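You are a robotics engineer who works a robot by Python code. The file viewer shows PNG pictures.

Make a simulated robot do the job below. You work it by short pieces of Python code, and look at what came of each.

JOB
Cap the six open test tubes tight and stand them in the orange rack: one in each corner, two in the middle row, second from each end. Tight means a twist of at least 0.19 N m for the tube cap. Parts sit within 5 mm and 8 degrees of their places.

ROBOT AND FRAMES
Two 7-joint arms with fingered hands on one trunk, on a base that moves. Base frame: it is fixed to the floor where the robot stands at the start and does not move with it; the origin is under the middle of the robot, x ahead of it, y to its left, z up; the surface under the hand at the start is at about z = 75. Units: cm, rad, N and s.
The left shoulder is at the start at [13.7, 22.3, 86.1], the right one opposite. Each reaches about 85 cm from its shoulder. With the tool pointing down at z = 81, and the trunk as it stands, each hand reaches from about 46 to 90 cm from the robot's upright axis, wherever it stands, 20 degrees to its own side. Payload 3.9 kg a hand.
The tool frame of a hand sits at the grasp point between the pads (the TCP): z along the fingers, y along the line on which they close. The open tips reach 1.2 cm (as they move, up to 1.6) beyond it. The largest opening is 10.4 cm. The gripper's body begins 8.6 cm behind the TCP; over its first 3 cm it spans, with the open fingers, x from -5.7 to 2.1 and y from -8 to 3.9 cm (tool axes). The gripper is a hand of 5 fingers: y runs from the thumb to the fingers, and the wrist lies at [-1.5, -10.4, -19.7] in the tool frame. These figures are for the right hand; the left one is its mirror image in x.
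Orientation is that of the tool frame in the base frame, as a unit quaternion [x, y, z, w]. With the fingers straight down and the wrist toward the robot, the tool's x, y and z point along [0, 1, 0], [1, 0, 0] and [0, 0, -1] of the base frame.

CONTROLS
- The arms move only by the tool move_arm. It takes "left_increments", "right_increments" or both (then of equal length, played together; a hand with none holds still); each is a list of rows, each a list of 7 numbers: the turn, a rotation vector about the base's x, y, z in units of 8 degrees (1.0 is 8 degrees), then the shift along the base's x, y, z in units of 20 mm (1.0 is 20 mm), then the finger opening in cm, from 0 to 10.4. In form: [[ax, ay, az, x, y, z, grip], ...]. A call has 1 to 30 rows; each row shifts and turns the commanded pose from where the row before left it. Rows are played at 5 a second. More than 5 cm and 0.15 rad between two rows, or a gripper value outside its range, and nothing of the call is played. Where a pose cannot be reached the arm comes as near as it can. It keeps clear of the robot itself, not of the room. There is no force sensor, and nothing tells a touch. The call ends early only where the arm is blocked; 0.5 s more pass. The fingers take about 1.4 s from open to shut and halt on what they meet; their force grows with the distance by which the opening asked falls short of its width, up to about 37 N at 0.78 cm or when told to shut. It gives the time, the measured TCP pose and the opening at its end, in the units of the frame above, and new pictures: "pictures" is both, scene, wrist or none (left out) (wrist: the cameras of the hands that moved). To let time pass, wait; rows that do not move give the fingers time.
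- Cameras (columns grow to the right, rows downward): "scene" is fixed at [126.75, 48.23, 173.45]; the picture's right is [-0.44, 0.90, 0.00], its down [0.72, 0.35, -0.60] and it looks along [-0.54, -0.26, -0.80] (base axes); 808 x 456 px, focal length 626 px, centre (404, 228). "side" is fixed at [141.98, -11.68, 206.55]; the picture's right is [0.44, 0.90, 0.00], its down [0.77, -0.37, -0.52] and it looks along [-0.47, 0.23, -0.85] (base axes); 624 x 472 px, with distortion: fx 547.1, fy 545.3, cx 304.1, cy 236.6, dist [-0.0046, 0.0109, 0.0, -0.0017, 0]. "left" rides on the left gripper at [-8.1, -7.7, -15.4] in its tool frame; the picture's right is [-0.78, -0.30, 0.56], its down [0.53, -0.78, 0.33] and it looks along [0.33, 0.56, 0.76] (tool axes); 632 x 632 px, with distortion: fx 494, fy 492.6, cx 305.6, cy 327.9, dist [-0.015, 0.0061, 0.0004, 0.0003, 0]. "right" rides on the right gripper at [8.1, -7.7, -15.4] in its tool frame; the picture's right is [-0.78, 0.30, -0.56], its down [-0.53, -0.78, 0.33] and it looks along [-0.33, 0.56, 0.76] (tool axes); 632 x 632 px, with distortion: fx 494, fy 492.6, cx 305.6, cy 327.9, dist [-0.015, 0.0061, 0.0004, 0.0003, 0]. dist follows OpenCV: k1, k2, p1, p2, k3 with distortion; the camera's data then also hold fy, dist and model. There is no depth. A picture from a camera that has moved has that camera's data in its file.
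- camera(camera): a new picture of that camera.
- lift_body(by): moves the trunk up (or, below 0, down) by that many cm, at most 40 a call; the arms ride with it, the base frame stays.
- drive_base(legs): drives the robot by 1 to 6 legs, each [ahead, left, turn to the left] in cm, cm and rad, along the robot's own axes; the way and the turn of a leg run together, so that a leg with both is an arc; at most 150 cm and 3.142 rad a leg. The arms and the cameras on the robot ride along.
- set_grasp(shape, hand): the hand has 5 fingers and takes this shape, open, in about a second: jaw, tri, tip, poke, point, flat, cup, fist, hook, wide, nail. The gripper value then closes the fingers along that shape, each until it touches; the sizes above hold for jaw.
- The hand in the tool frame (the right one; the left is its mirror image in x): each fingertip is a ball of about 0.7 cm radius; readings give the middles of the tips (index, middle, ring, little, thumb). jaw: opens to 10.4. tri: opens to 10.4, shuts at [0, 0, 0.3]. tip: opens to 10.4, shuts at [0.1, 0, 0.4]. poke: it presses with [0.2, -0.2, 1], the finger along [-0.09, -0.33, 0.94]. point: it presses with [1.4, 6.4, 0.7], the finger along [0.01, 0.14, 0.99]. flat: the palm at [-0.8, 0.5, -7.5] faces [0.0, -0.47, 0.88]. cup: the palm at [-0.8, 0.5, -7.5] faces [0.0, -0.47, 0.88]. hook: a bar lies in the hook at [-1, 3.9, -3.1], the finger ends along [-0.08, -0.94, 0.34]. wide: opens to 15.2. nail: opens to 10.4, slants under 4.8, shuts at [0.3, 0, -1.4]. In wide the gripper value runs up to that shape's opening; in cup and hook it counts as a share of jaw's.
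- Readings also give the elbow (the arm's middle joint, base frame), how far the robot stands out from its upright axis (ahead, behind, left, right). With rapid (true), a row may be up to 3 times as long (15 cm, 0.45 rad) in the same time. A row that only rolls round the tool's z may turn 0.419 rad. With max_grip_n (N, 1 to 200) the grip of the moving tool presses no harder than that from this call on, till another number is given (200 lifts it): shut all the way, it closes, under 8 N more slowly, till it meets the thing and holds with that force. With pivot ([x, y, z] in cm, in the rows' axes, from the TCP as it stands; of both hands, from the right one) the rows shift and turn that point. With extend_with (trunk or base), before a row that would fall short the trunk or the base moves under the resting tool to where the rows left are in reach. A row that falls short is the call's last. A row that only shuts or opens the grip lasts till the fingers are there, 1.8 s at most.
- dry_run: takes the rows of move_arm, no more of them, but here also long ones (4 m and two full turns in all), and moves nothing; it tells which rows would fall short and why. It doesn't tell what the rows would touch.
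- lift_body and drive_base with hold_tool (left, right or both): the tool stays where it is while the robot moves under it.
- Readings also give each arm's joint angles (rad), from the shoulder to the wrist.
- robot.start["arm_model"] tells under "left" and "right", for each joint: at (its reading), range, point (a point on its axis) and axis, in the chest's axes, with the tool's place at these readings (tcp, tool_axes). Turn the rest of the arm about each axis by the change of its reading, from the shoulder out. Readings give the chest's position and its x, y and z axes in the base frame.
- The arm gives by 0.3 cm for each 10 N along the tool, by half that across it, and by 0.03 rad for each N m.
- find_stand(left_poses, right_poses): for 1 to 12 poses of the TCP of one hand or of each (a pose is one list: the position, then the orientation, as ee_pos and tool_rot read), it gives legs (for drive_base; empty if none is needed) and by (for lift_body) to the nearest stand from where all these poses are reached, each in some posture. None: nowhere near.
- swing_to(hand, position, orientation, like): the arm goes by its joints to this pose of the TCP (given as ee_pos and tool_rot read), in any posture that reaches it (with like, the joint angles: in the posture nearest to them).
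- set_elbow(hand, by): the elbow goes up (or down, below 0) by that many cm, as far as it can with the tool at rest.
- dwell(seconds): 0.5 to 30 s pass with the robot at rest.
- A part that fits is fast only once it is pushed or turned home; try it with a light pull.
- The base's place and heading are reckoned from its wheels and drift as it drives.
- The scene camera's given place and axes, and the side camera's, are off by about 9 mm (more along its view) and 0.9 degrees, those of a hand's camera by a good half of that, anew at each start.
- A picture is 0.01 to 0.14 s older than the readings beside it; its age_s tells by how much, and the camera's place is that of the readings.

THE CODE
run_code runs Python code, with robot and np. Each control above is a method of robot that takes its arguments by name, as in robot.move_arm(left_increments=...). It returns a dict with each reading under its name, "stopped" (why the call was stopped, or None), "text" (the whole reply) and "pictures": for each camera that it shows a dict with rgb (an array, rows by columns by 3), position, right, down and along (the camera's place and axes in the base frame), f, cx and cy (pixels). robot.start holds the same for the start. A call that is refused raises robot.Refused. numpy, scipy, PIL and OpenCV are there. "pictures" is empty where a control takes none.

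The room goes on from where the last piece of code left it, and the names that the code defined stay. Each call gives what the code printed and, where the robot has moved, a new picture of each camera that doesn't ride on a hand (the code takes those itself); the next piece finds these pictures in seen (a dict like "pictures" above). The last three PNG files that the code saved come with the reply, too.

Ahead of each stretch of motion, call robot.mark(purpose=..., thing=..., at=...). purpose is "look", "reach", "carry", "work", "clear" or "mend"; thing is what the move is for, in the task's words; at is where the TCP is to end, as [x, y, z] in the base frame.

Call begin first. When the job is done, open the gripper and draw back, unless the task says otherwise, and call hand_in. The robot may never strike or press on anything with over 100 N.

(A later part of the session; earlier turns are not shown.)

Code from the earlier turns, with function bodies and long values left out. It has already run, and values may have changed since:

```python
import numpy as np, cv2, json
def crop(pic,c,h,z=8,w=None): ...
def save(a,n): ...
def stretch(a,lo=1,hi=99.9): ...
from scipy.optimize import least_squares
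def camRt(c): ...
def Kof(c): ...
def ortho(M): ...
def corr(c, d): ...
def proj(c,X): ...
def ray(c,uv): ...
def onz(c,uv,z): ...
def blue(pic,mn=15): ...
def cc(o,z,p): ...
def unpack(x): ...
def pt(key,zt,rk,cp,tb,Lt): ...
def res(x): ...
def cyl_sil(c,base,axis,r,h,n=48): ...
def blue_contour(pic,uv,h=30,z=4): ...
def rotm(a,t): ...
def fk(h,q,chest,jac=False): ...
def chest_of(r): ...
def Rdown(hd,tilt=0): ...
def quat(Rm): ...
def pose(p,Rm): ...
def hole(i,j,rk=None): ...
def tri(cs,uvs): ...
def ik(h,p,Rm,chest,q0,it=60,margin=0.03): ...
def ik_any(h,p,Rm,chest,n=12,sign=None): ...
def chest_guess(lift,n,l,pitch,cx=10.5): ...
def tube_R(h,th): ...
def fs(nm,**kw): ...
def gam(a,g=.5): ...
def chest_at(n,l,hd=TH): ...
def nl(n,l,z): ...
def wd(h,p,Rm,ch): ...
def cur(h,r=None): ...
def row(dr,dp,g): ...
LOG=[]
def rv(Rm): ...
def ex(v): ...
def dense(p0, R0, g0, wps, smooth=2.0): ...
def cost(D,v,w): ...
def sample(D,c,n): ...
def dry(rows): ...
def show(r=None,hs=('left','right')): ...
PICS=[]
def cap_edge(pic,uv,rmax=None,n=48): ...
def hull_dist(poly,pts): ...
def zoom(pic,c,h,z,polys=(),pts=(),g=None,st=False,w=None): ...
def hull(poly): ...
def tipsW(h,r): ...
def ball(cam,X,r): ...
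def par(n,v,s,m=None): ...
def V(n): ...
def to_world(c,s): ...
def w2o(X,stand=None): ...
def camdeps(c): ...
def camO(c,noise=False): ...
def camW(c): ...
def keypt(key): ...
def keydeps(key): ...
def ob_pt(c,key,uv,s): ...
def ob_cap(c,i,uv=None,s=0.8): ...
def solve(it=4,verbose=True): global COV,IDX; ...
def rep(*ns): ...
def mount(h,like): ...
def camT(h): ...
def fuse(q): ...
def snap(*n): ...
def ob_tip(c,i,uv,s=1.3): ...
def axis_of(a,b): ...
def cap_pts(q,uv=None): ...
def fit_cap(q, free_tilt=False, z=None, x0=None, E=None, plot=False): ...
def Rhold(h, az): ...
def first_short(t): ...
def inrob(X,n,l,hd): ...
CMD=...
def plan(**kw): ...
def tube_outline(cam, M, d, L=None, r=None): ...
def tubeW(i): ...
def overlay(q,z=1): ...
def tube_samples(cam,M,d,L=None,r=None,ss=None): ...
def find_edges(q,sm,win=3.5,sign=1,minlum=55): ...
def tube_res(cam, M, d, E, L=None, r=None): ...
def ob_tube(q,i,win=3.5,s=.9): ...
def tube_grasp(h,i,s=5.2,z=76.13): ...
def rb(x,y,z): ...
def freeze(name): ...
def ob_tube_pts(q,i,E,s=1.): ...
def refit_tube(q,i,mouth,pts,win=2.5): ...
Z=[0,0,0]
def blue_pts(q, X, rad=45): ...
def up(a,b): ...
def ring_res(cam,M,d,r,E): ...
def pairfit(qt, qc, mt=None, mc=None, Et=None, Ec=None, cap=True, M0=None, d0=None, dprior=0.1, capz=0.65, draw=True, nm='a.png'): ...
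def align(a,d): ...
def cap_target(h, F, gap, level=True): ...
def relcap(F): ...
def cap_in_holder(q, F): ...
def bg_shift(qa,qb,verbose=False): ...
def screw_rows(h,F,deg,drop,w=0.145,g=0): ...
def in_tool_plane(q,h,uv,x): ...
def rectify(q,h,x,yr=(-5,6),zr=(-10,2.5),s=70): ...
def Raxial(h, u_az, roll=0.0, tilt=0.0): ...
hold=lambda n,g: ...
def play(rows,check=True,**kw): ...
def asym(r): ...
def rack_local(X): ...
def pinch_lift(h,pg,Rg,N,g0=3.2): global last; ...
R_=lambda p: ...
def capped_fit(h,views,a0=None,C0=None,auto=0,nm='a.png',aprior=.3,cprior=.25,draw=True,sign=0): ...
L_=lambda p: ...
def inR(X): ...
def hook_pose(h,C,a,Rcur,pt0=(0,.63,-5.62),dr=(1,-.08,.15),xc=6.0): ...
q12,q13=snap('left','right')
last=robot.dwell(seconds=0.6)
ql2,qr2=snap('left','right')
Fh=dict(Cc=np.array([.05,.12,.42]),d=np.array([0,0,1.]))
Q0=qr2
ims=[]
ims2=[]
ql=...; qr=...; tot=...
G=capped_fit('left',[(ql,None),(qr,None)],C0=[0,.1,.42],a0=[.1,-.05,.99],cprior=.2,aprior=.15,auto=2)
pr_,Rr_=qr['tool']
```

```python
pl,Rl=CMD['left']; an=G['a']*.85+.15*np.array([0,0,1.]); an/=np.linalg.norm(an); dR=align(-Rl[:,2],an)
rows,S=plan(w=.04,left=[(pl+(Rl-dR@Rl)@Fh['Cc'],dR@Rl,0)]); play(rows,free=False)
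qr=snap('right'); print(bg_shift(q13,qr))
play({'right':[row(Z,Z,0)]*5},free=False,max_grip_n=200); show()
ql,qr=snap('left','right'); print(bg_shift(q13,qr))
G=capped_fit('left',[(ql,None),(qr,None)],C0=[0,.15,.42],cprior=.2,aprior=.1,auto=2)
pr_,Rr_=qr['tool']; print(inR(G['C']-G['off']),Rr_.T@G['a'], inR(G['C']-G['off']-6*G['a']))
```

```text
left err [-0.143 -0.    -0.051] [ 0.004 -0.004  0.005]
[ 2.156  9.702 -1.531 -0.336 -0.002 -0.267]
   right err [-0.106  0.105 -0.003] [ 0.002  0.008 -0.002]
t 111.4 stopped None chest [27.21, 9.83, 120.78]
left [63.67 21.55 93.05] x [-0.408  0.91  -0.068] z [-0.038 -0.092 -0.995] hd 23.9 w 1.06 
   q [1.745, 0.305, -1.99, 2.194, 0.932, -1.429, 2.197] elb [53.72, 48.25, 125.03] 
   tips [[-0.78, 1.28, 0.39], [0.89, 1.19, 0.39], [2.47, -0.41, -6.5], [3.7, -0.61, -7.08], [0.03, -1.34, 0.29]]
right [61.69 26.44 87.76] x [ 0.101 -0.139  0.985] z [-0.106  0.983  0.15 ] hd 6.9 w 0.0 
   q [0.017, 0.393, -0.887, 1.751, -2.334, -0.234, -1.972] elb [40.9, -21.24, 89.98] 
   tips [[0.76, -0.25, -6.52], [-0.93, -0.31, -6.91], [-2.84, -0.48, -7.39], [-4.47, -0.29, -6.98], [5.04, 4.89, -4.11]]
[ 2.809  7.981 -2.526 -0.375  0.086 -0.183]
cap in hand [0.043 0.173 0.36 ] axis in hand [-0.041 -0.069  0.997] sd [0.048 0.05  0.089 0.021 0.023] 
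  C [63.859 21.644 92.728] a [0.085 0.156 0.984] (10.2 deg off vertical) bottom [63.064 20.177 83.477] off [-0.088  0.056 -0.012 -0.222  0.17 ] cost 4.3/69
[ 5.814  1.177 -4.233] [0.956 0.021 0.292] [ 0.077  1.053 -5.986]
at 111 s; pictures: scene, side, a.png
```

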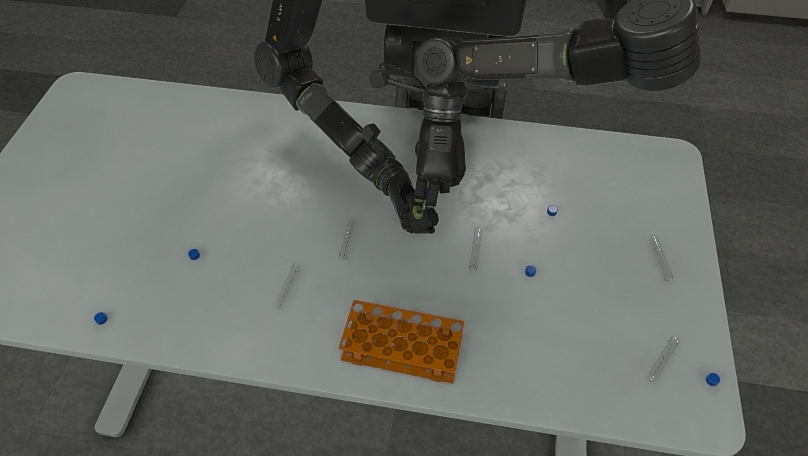

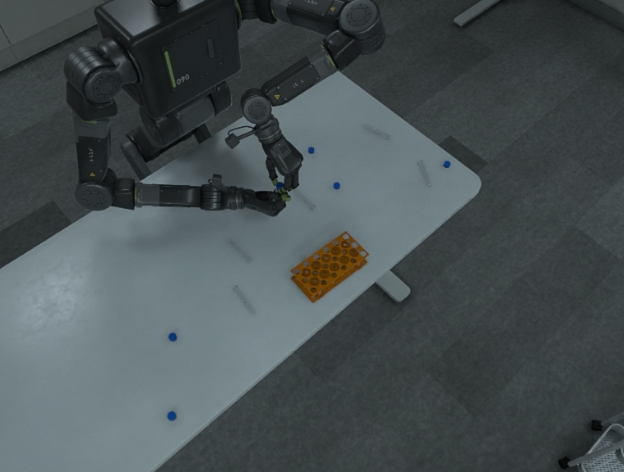

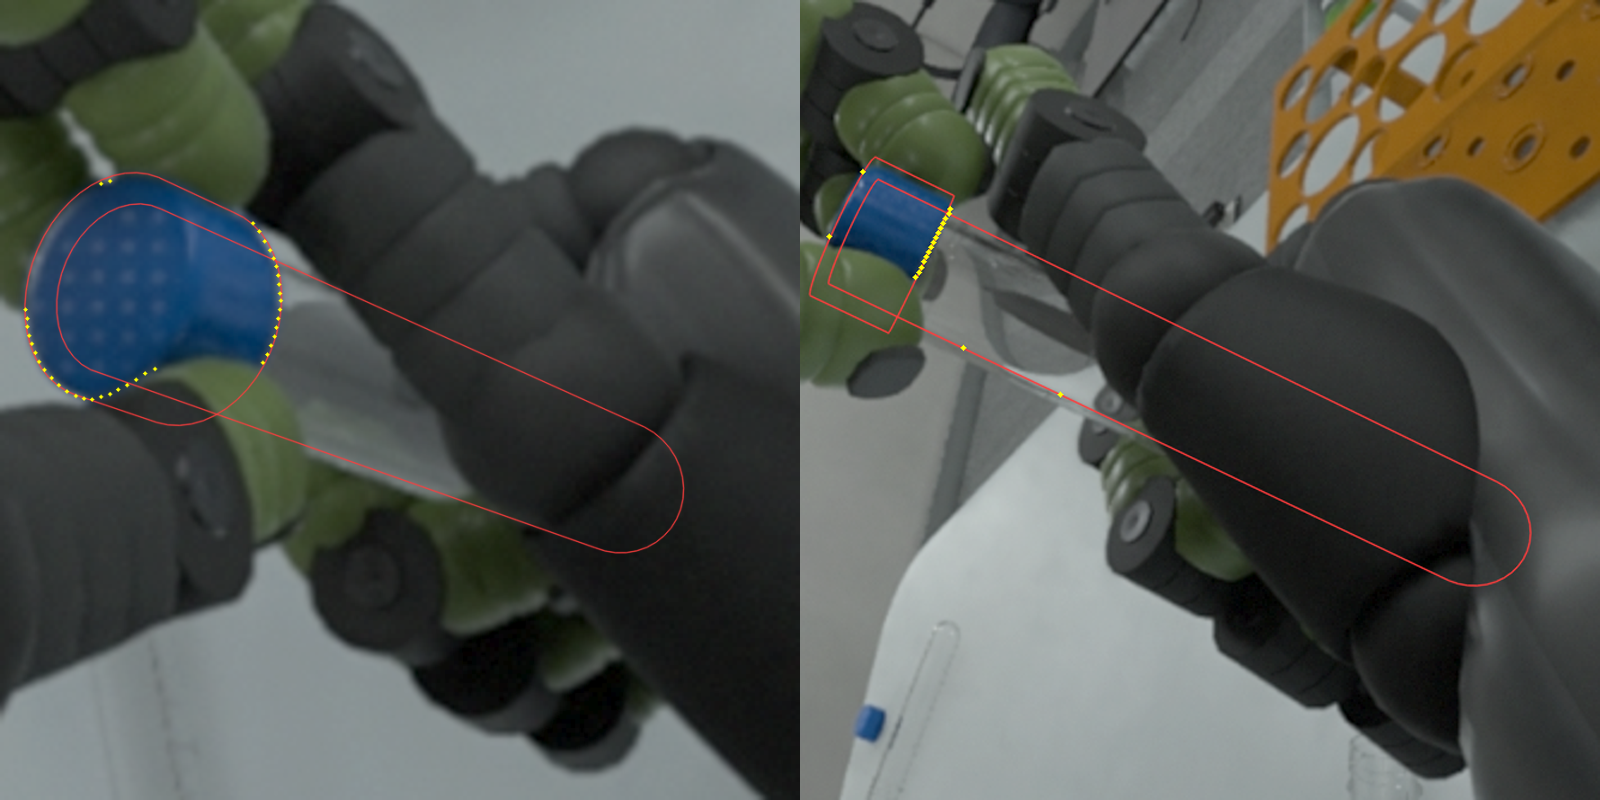

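```python
def cam_motion(qa,qb,excl=(),verbose=False):
    # small motion of a hand from its camera; features on either robot hand are dropped as outliers or by colour
    h=qa['name']; A=cv2.cvtColor(gam(qa['rgb'],.7),cv2.COLOR_RGB2GRAY); B=cv2.cvtColor(gam(qb['rgb'],.7),cv2.COLOR_RGB2GRAY)
    m=np.zeros(A.shape,np.uint8); m[12:-12,12:-12]=255
    own=np.array([[0,265],[110,200],[200,210],[310,290],[360,380],[360,480],[250,545],[200,550],[70,632],[0,632]])
    if h=='right': own=own*[-1,1]+[620,10]; own[[0,-1],0]=632
    cv2.fillPoly(m,[own.astype(np.int32)],0)
    o='left' if h=='right' else 'right'; cam=camO(qa)
    for q in(qa,qb):
        po,Ro=cur(o,q['state']); sx=1 if o=='right' else -1; el=np.array(q['state'][o+'_elbow']); wr=po+Ro@[-1.5*sx,-10.4,-19.7]
        for X,r_ in [(po+Ro@np.array(v)*1,r) for v,r in[((0,0,-1),4),((-sx,2,-5),6.5),((-sx,-2,-10),6.5),((-1.5*sx,-6,-14),6),((8.1*sx,-7.7,-15.4),4)]]+[(wr+(el-wr)*t,6) for t in(0,.25,.5,.75,1)]:
            dep=(X-cam['position'])@cam['along']
            if dep>r_+1:
                pl_=ball(cam,X,r_)
                if np.abs(pl_).max()<5000: cv2.fillPoly(m,[pl_.astype(np.int32)],0)
    p=cv2.goodFeaturesToTrack(A,300,.01,7,mask=m,blockSize=5)
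    kw=dict(winSize=(21,21),maxLevel=2,criteria=(3,50,.001))
    p2,st,_=cv2.calcOpticalFlowPyrLK(A,B,p,None,**kw); p3,st2,_=cv2.calcOpticalFlowPyrLK(B,A,p2,None,**kw)
    ok=(st[:,0]>0)&(st2[:,0]>0)&(np.linalg.norm(p3-p,axis=2)[:,0]<.1); p=p[ok,0].astype(float)+.5; p2=p2[ok,0].astype(float)+.5
    X=[]
    for u_ in p:
        t,d=ray(cam,u_); col=qa['rgb'][int(u_[1])-3:int(u_[1])+4,int(u_[0])-3:int(u_[0])+4].reshape(-1,3).astype(float); Y=t+d*250
        if d[2]<-.02:
            Yf=t+d*min(300,(15-t[2])/d[2]); Yt=t+d*(75.5-t[2])/d[2]; n_=Yt[0]*.963+Yt[1]*.269; l_=-Yt[0]*.269+Yt[1]*.963
            Y=Yt if(27<n_<97.5 and -88<l_<59) else Yf
            if (col[:,0]-col[:,2]).max()>35: Y=t+d*(78.8-t[2])/d[2]
        X.append(Y)
    X=np.array(X); P0=qa['tool'][0]; u0=proj(cam,X)
    def f(x):
        c2=dict(cam); Rn=ex(x[:3]*1e-3); c2['position']=P0+Rn@(cam['position']-P0)+x[3:]*.1
        for k in('right','down','along'): c2[k]=Rn@cam[k]
        return np.r_[((proj(c2,X)-u0)-(p2-p)).ravel()/.15,x[3:]/3]
    s=least_squares(f,np.zeros(6),loss='soft_l1'); s=least_squares(f,s.x,loss='cauchy')
    if verbose: print(len(p),'features, resid %.2f'%(np.median(np.abs(s.fun))*.15),'sd',np.sqrt(np.diag(np.linalg.inv(s.jac.T@s.jac))))
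    return s.x
def orbit_rows(h,C,a,deg,w=.12,g=0):
    p,Rm=CMD[h]; n=int(np.ceil(np.radians(abs(deg))/w))+1; sp=np.ones(n); sp[0]=sp[-1]=.5; sp/=sp.sum(); rows=[]
    for s_ in sp:
        v=a*np.radians(deg)*s_; p2=C+ex(v)@(p-C); rows.append(row(v,p2-p,g)); p=p2
    return {h:rows}
ax=np.array([.07,.135,.988]); ax/=np.linalg.norm(ax); Cax=G['C']-G['off']+(CMD['right'][0]-qr['tool'][0])
Q0=ql; tot=0; ims=[zoom(ql,(340,420),75,3,g=.5)]
for k in range(3):
    play(orbit_rows('right',Cax,ax,14),free=False); tot+=14
    ql,qr=snap('left','right'); b=cam_motion(Q0,ql,verbose=k==0); tq=b[:3]@ax/30; print(tot,b,'torque %.3f'%tq,last['left_fingertips'][:2],last['left_fingertips'][4],last['right_fingertips'][:3])
    ims.append(zoom(ql,(340,420),75,3,g=.5))
    if tq>.3: break
save(np.hstack(ims),'a.png'); save(np.hstack([gam(ql['rgb'],.6),gam(qr['rgb'],.6)]),'c.png')
```

```text
right err [ 0.047 -0.184  0.016] [ 0.     0.003 -0.002]
217 features, resid 0.18 sd [0.136 0.13  0.094 0.089 0.05  0.118]
14 [-0.297  1.382  0.377  0.461 -0.24  -0.312] torque 0.018 [[-0.78, 1.28, 0.39], [0.9, 1.12, 0.39]] [0.03, -1.34, 0.29] [[0.76, -0.25, -6.52], [-0.93, -0.31, -6.91], [-2.84, -0.48, -7.39]]
   right err [ 0.063 -0.027 -0.062] [ 0.001  0.01  -0.001]
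28 [-0.343  1.132  0.73   0.236 -0.428 -0.33 ] torque 0.028 [[-0.89, 1.24, 0.39], [0.9, 1.12, 0.39]] [-0.14, -1.38, 0.17] [[0.76, -0.25, -6.52], [-0.93, -0.31, -6.91], [-2.84, -0.48, -7.39]]
   right err [ 0.069 -0.096 -0.074] [-0.001  0.006 -0.001]
42 [-0.441  2.952 -4.811  0.758  0.032 -0.049] torque -0.146 [[-0.89, 1.24, 0.39], [0.79, 1.16, 0.52]] [0.02, -1.35, 0.36] [[0.76, -0.25, -6.52], [-0.93, -0.31, -6.91], [-2.84, -0.48, -7.39]]
at 115 s; pictures: scene, side, a.png, c.png
```

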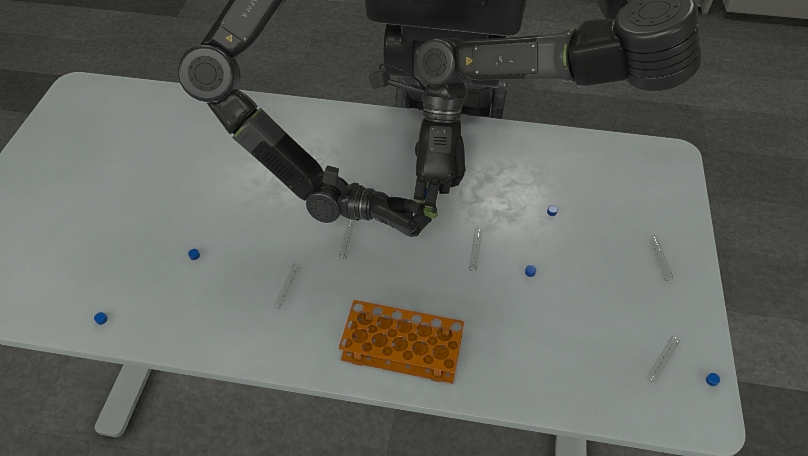

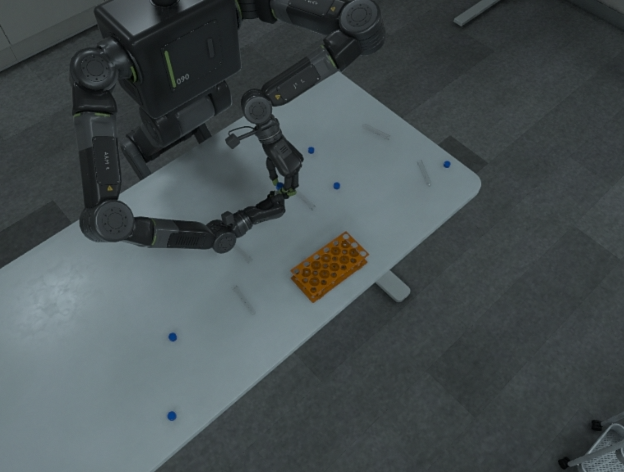

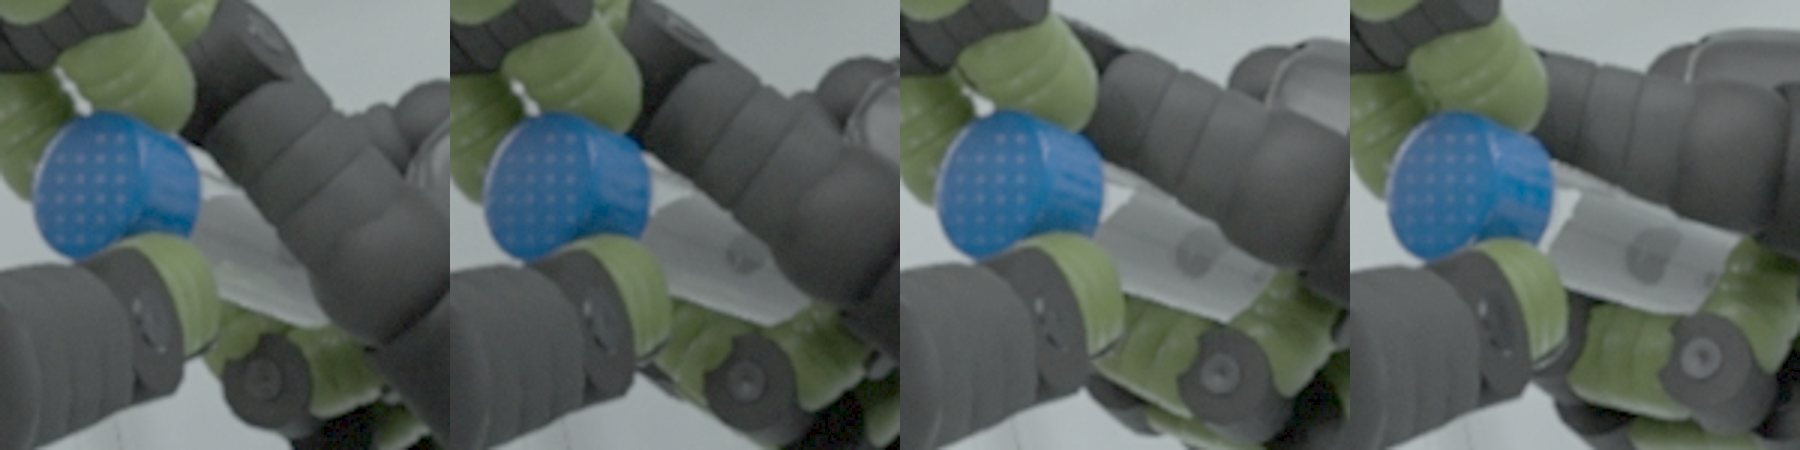

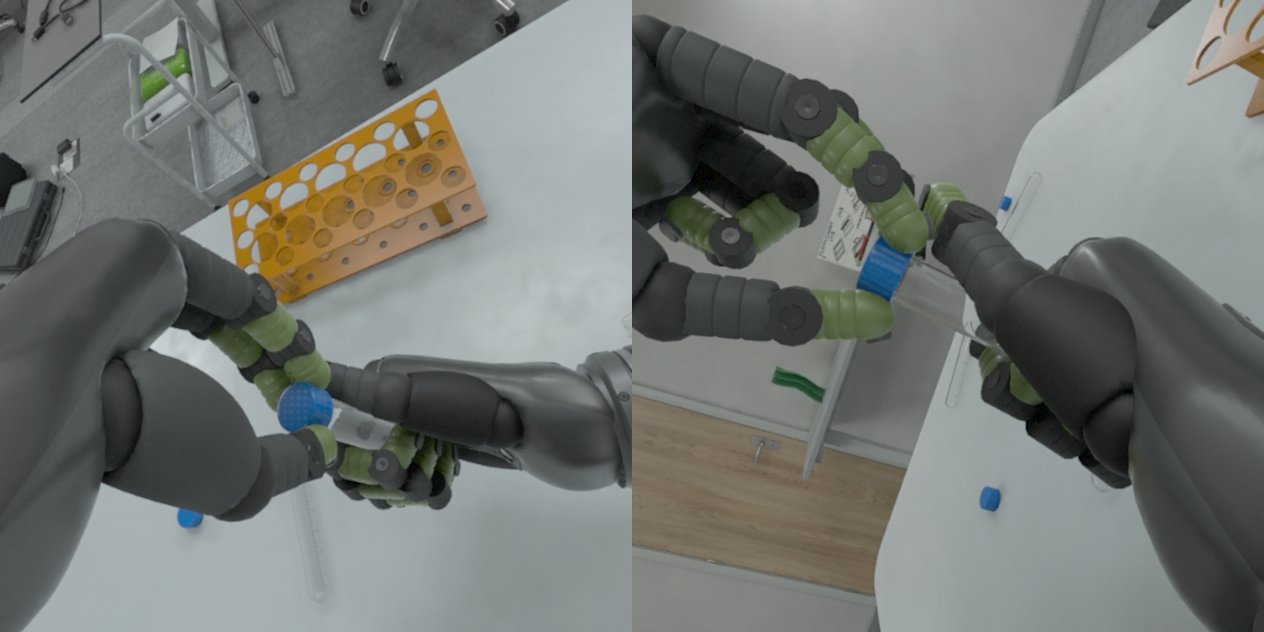

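```python
for q in PICS[-24:]:
    if q['name']=='left':
        p,Rm=cur('left',q['state']); Rf=q['tool'][1]; Rc_=ex(rv(Rf@Rm.T)*2)@Rm
        print(q['id'],q['state']['time'],'hd ee %.2f cam %.2f'%tuple(np.degrees(np.arctan2(R_[1,1],R_[0,1])) for R_ in(Rm,Rc_)),p,q['p_cam'],q['state']['left_joint angles'],q['state']['left_fingertips'][4])
Rm=CMD['left'][1]; print('cmd',np.degrees(np.arctan2(Rm[1,1],Rm[0,1])),CMD['left'][0])
QQ=[q for q in PICS if q['name']=='right'][-4:]
save(np.vstack([np.hstack([zoom(q,(290,270),75,6,g=.5) for q in QQ[i:i+2]]) for i in(0,2)]),'a.png')
QQ=[q for q in PICS if q['name']=='left'][-4:]
save(np.vstack([np.hstack([zoom(q,(340,415),60,7,g=.5,w=70) for q in QQ[i:i+2]]) for i in(0,2)]),'b.png')
```

```text
63 99.0 hd ee 59.71 cam 59.65 [63.91 21.5  93.09] [64.016 21.457 93.248] [1.724, 0.042, -1.955, 1.95, 1.279, -1.785, 2.679] [-0.08, -1.38, 0.32]
64 100.5 hd ee 59.60 cam 59.64 [63.91 21.48 93.08] [64.025 21.429 93.225] [1.723, 0.042, -1.955, 1.95, 1.279, -1.785, 2.677] [-0.08, -1.38, 0.32]
66 101.4 hd ee 59.60 cam 59.63 [63.89 21.47 93.09] [64.015 21.419 93.235] [1.724, 0.042, -1.955, 1.95, 1.281, -1.785, 2.677] [-0.08, -1.38, 0.32]
68 103.0 hd ee 59.60 cam 59.66 [63.9  21.47 93.08] [64.034 21.425 93.233] [1.723, 0.042, -1.953, 1.95, 1.281, -1.785, 2.677] [-0.08, -1.38, 0.32]
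70 104.5 hd ee 59.71 cam 59.67 [63.9  21.47 93.08] [64.026 21.413 93.22 ] [1.723, 0.044, -1.953, 1.95, 1.281, -1.785, 2.677] [-0.08, -1.38, 0.32]
72 105.9 hd ee 47.78 cam 47.71 [63.86 21.51 93.1 ] [63.888 21.579 93.161] [1.751, 0.082, -1.983, 2.039, 1.169, -1.712, 2.546] [0.02, -1.31, 0.3]
74 107.4 hd ee 35.83 cam 35.85 [63.75 21.43 93.16] [63.896 21.433 93.124] [1.777, 0.119, -2.026, 2.114, 1.058, -1.614, 2.417] [0.0, -1.5, 0.23]
76 108.7 hd ee 23.81 cam 23.83 [63.75 21.54 93.14] [63.735 21.437 93.222] [1.765, 0.195, -2.021, 2.185, 0.927, -1.552, 2.243] [0.0, -1.5, 0.23]
79 111.4 hd ee 23.88 cam 23.92 [63.67 21.55 93.05] [63.795 21.587 93.153] [1.745, 0.305, -1.99, 2.194, 0.932, -1.429, 2.197] [0.03, -1.34, 0.29]
81 112.7 hd ee 23.97 cam 23.96 [63.7  21.51 93.04] [63.825 21.557 93.139] [1.745, 0.305, -1.99, 2.194, 0.934, -1.429, 2.199] [0.03, -1.34, 0.29]
83 114.1 hd ee 23.82 cam 23.75 [63.7  21.51 93.02] [63.895 21.457 93.144] [1.745, 0.307, -1.99, 2.194, 0.934, -1.429, 2.197] [-0.14, -1.38, 0.17]
85 115.5 hd ee 23.47 cam 23.53 [63.8  21.47 92.93] [63.987 21.482 93.17 ] [1.744, 0.307, -1.991, 2.192, 0.93, -1.424, 2.192] [0.02, -1.35, 0.36]
cmd 23.56312480053369 [63.803 21.54  93.111]
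at 115 s; pictures: a.png, b.png
```

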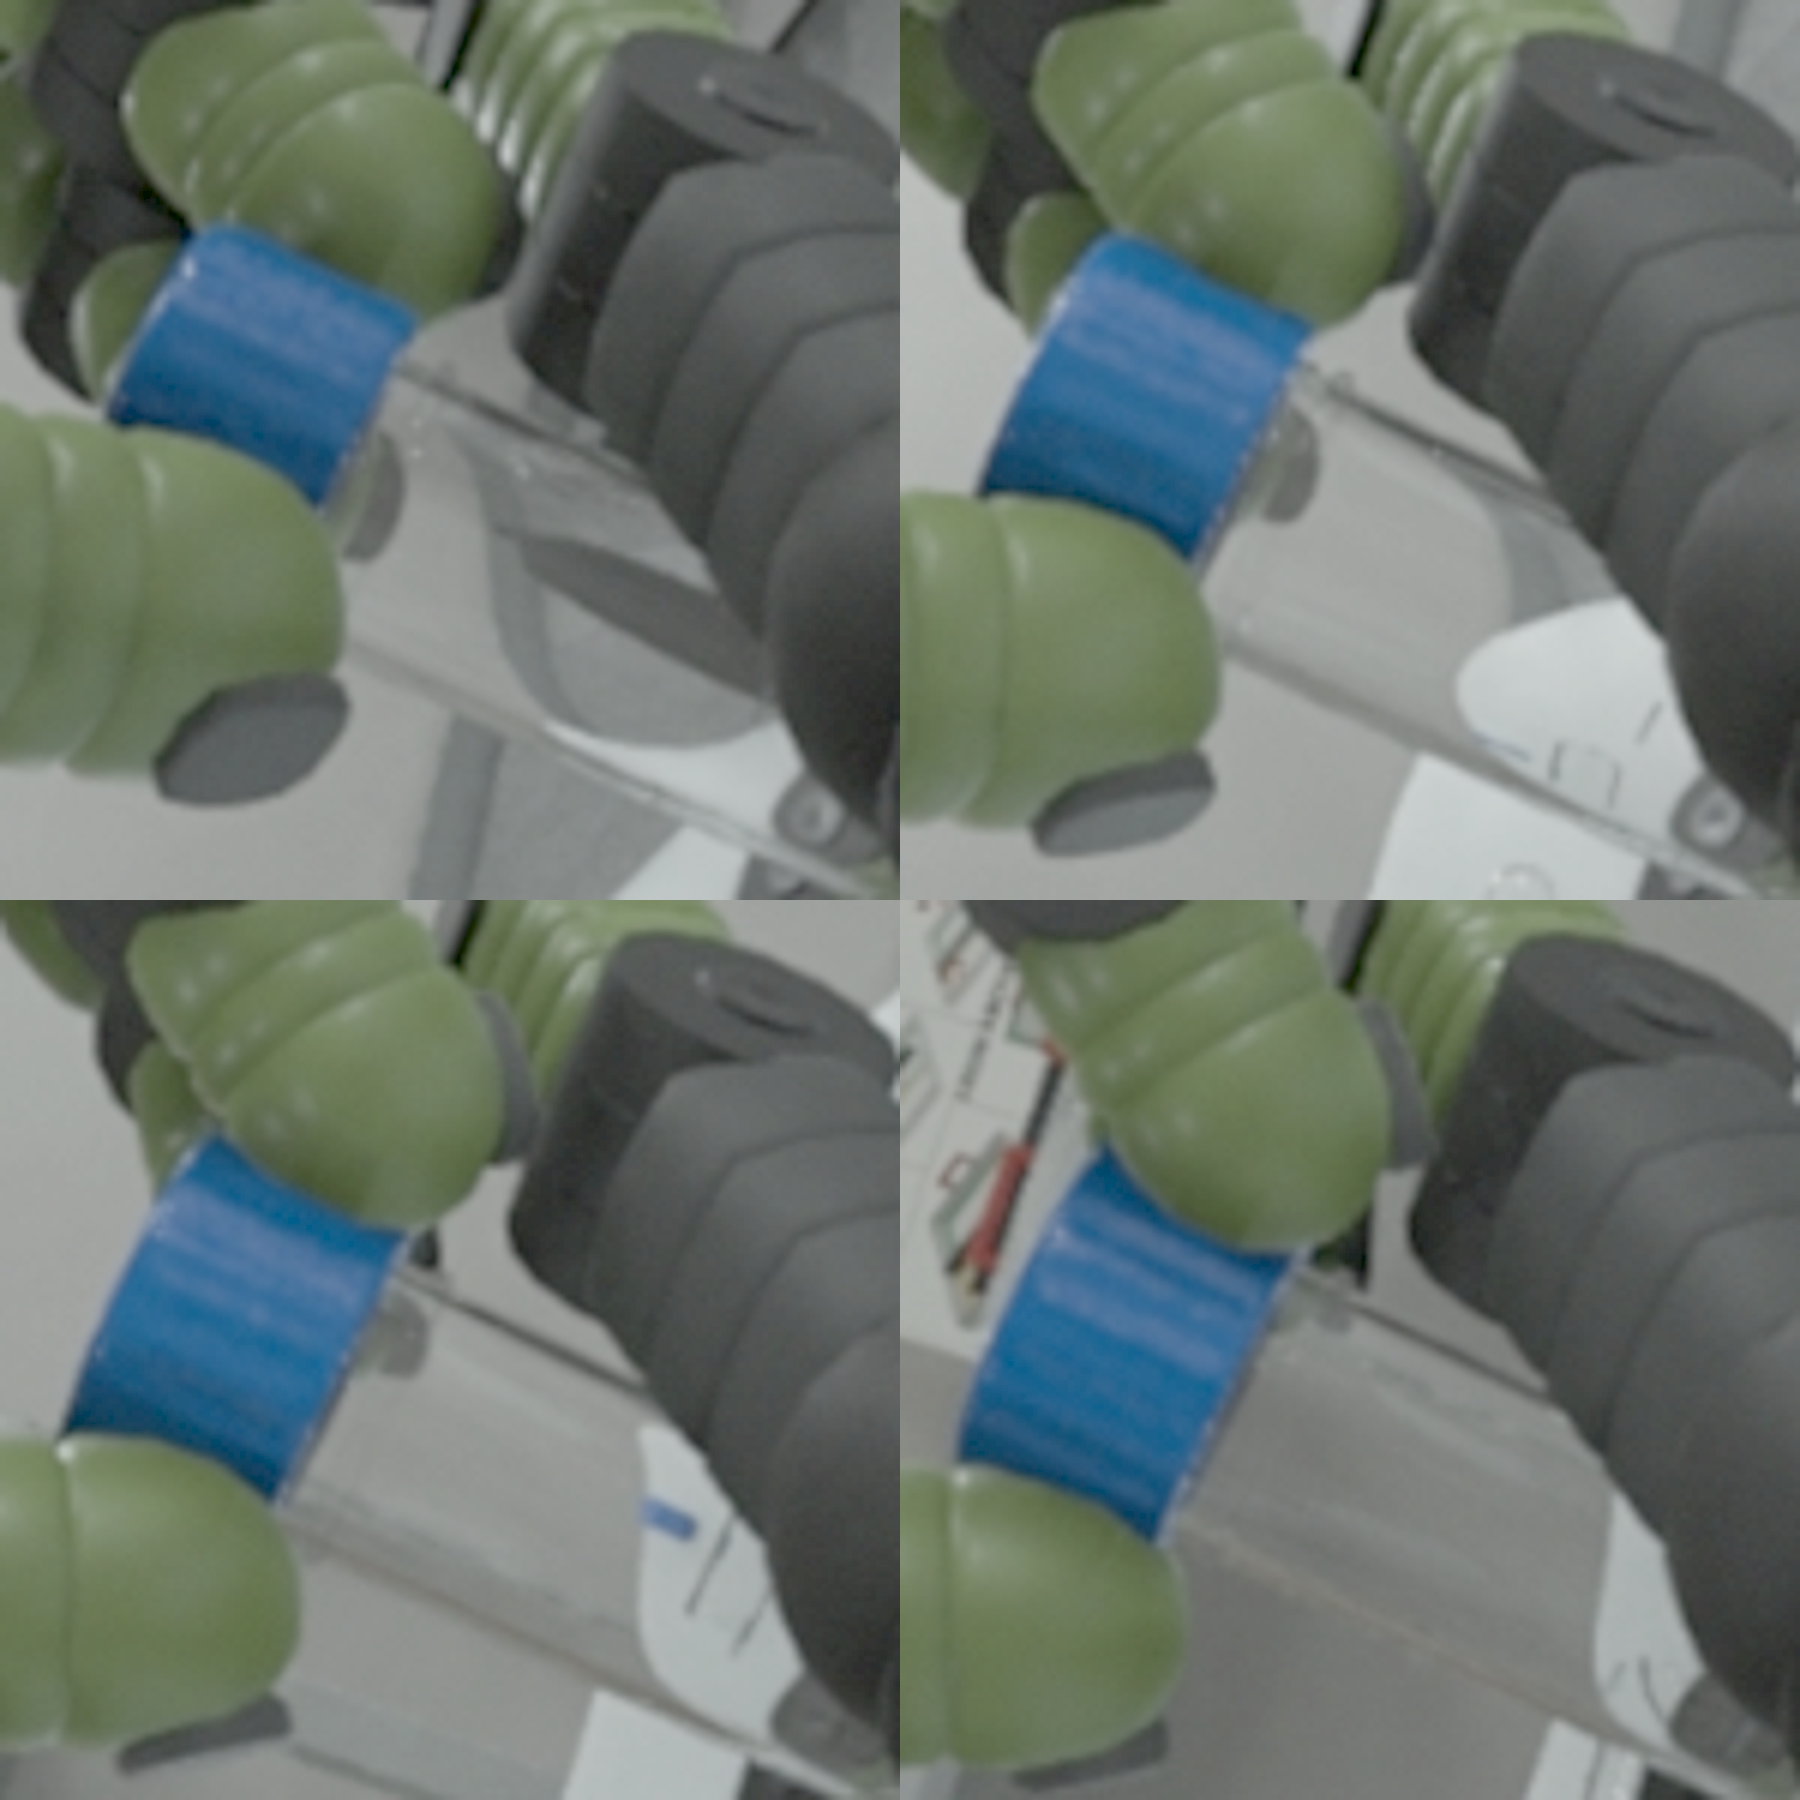

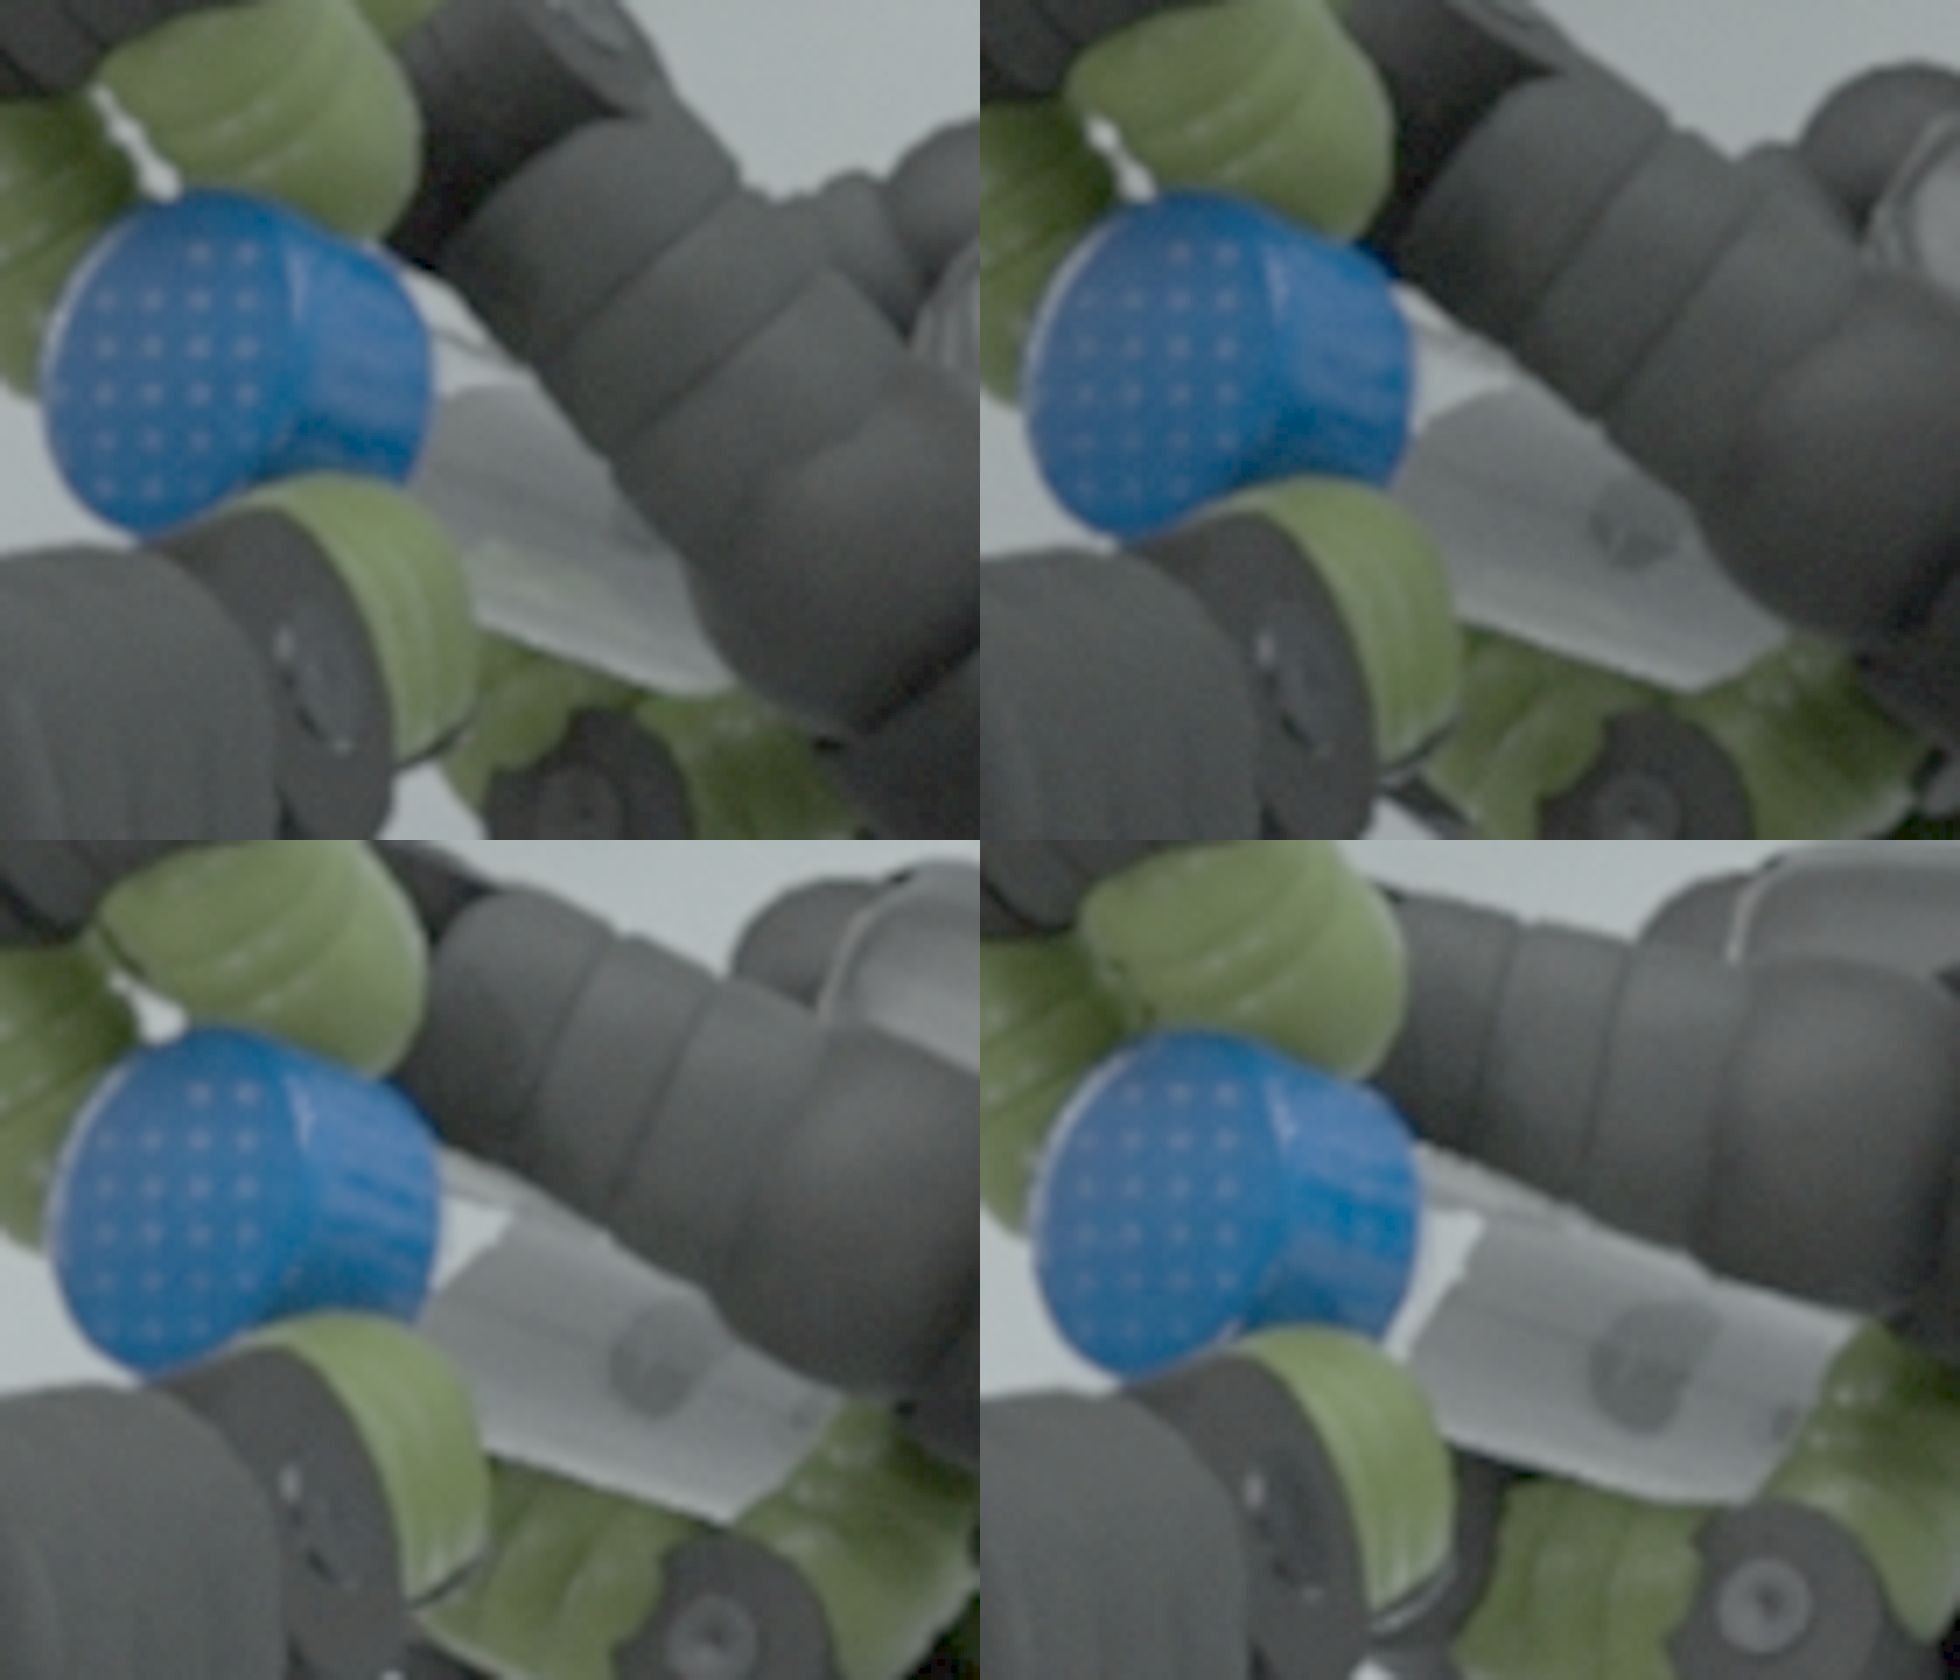

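```python
import inspect
show()
```

```text
t 115.5 stopped None chest [27.15, 9.82, 120.95]
left [63.8  21.47 92.93] x [-0.402  0.913 -0.067] z [-0.04  -0.091 -0.995] hd 23.5 w 0.97 
   q [1.744, 0.307, -1.991, 2.192, 0.93, -1.424, 2.192] elb [53.42, 48.46, 124.94] 
   tips [[-0.89, 1.24, 0.39], [0.79, 1.16, 0.52], [2.47, -0.41, -6.5], [3.7, -0.61, -7.08], [0.02, -1.35, 0.36]]
right [58.7  23.63 88.27] x [ 0.273 -0.052  0.961] z [-0.711  0.662  0.238] hd 49.1 w 0.0 
   q [0.918, 0.572, -1.881, 1.499, -2.564, -0.775, -1.03] elb [62.03, -20.49, 102.93] 
   tips [[0.76, -0.25, -6.52], [-0.93, -0.31, -6.91], [-2.84, -0.48, -7.39], [-4.38, -0.41, -7.33], [5.04, 4.89, -4.11]]
at 115 s; pictures: none, as the robot has not moved
```

```python
qL,qR,qS,qD=snap('left','right','scene','side')
save(np.hstack([gam(qL['rgb'],.7),gam(qR['rgb'],.7)]),'a.png')
save(qS['rgb'],'b.png'); save(qD['rgb'],'c.png')
```

```text
at 115 s; pictures: a.png, b.png, c.png
```

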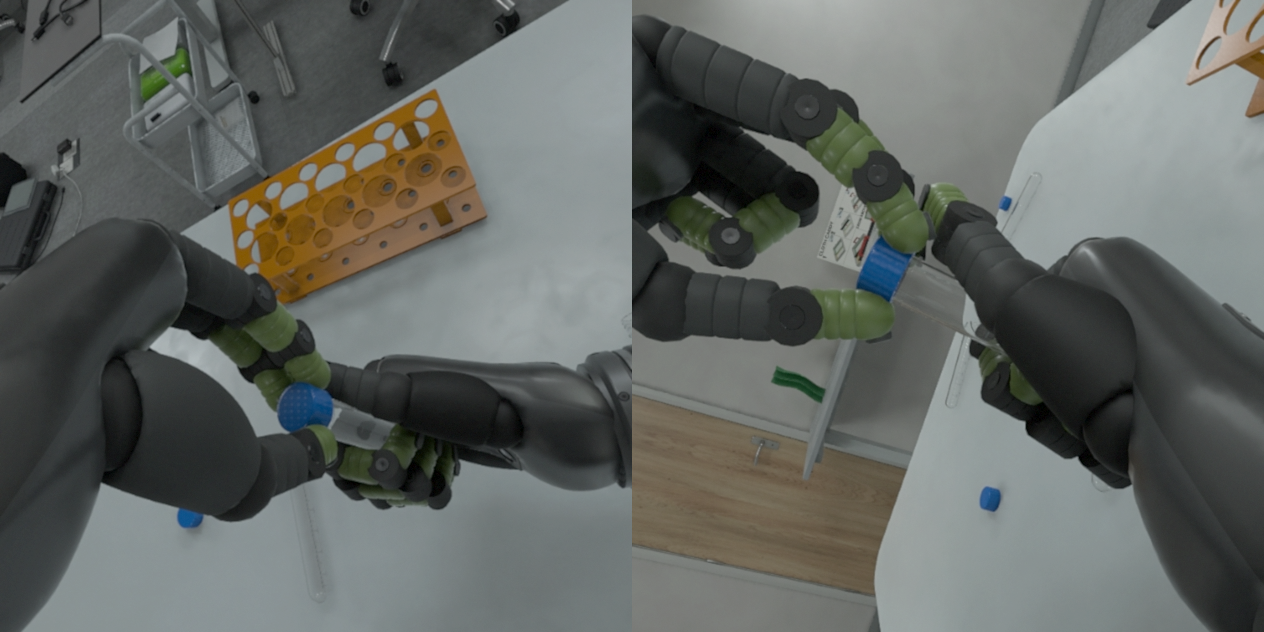

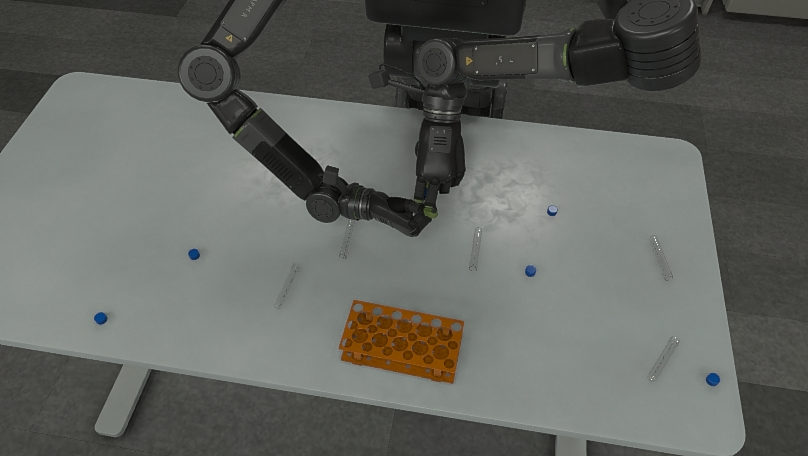

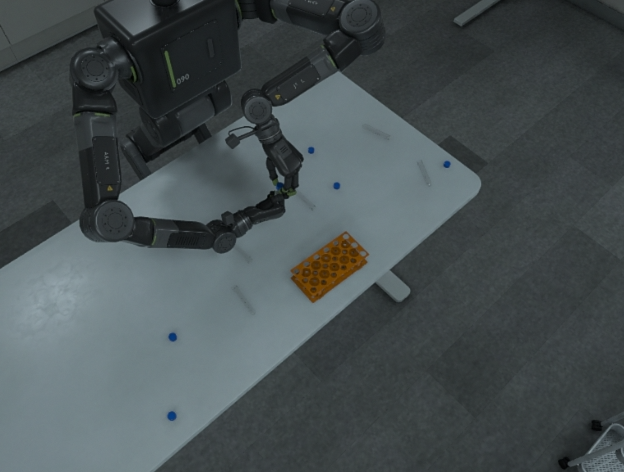

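```python
save(np.hstack([zoom(qL,(340,420),80,6,g=.6,st=True),zoom(qR,(295,290),80,6,g=.6,st=True)]),'a.png')
print([k for k in last.keys()])
print(len(PICS), type(PICS), len(LOG))
```

```text
['stopped', 'text', 'time', 'left_ee_pos', 'left_tool_rot', 'left_grip_width', 'left_shape', 'left_fingertips', 'left_joint angles', 'left_elbow', 'right_ee_pos', 'right_tool_rot', 'right_grip_width', 'right_shape', 'right_fingertips', 'right_joint angles', 'right_elbow', "right joints allow a turn about the tool's z of", 'trunk travel left (down, up)', 'robot x, y, heading', 'stands out', 'chest position', 'chest axes', 'pictures']
91 <class 'list'> 53
at 115 s; pictures: a.png
```

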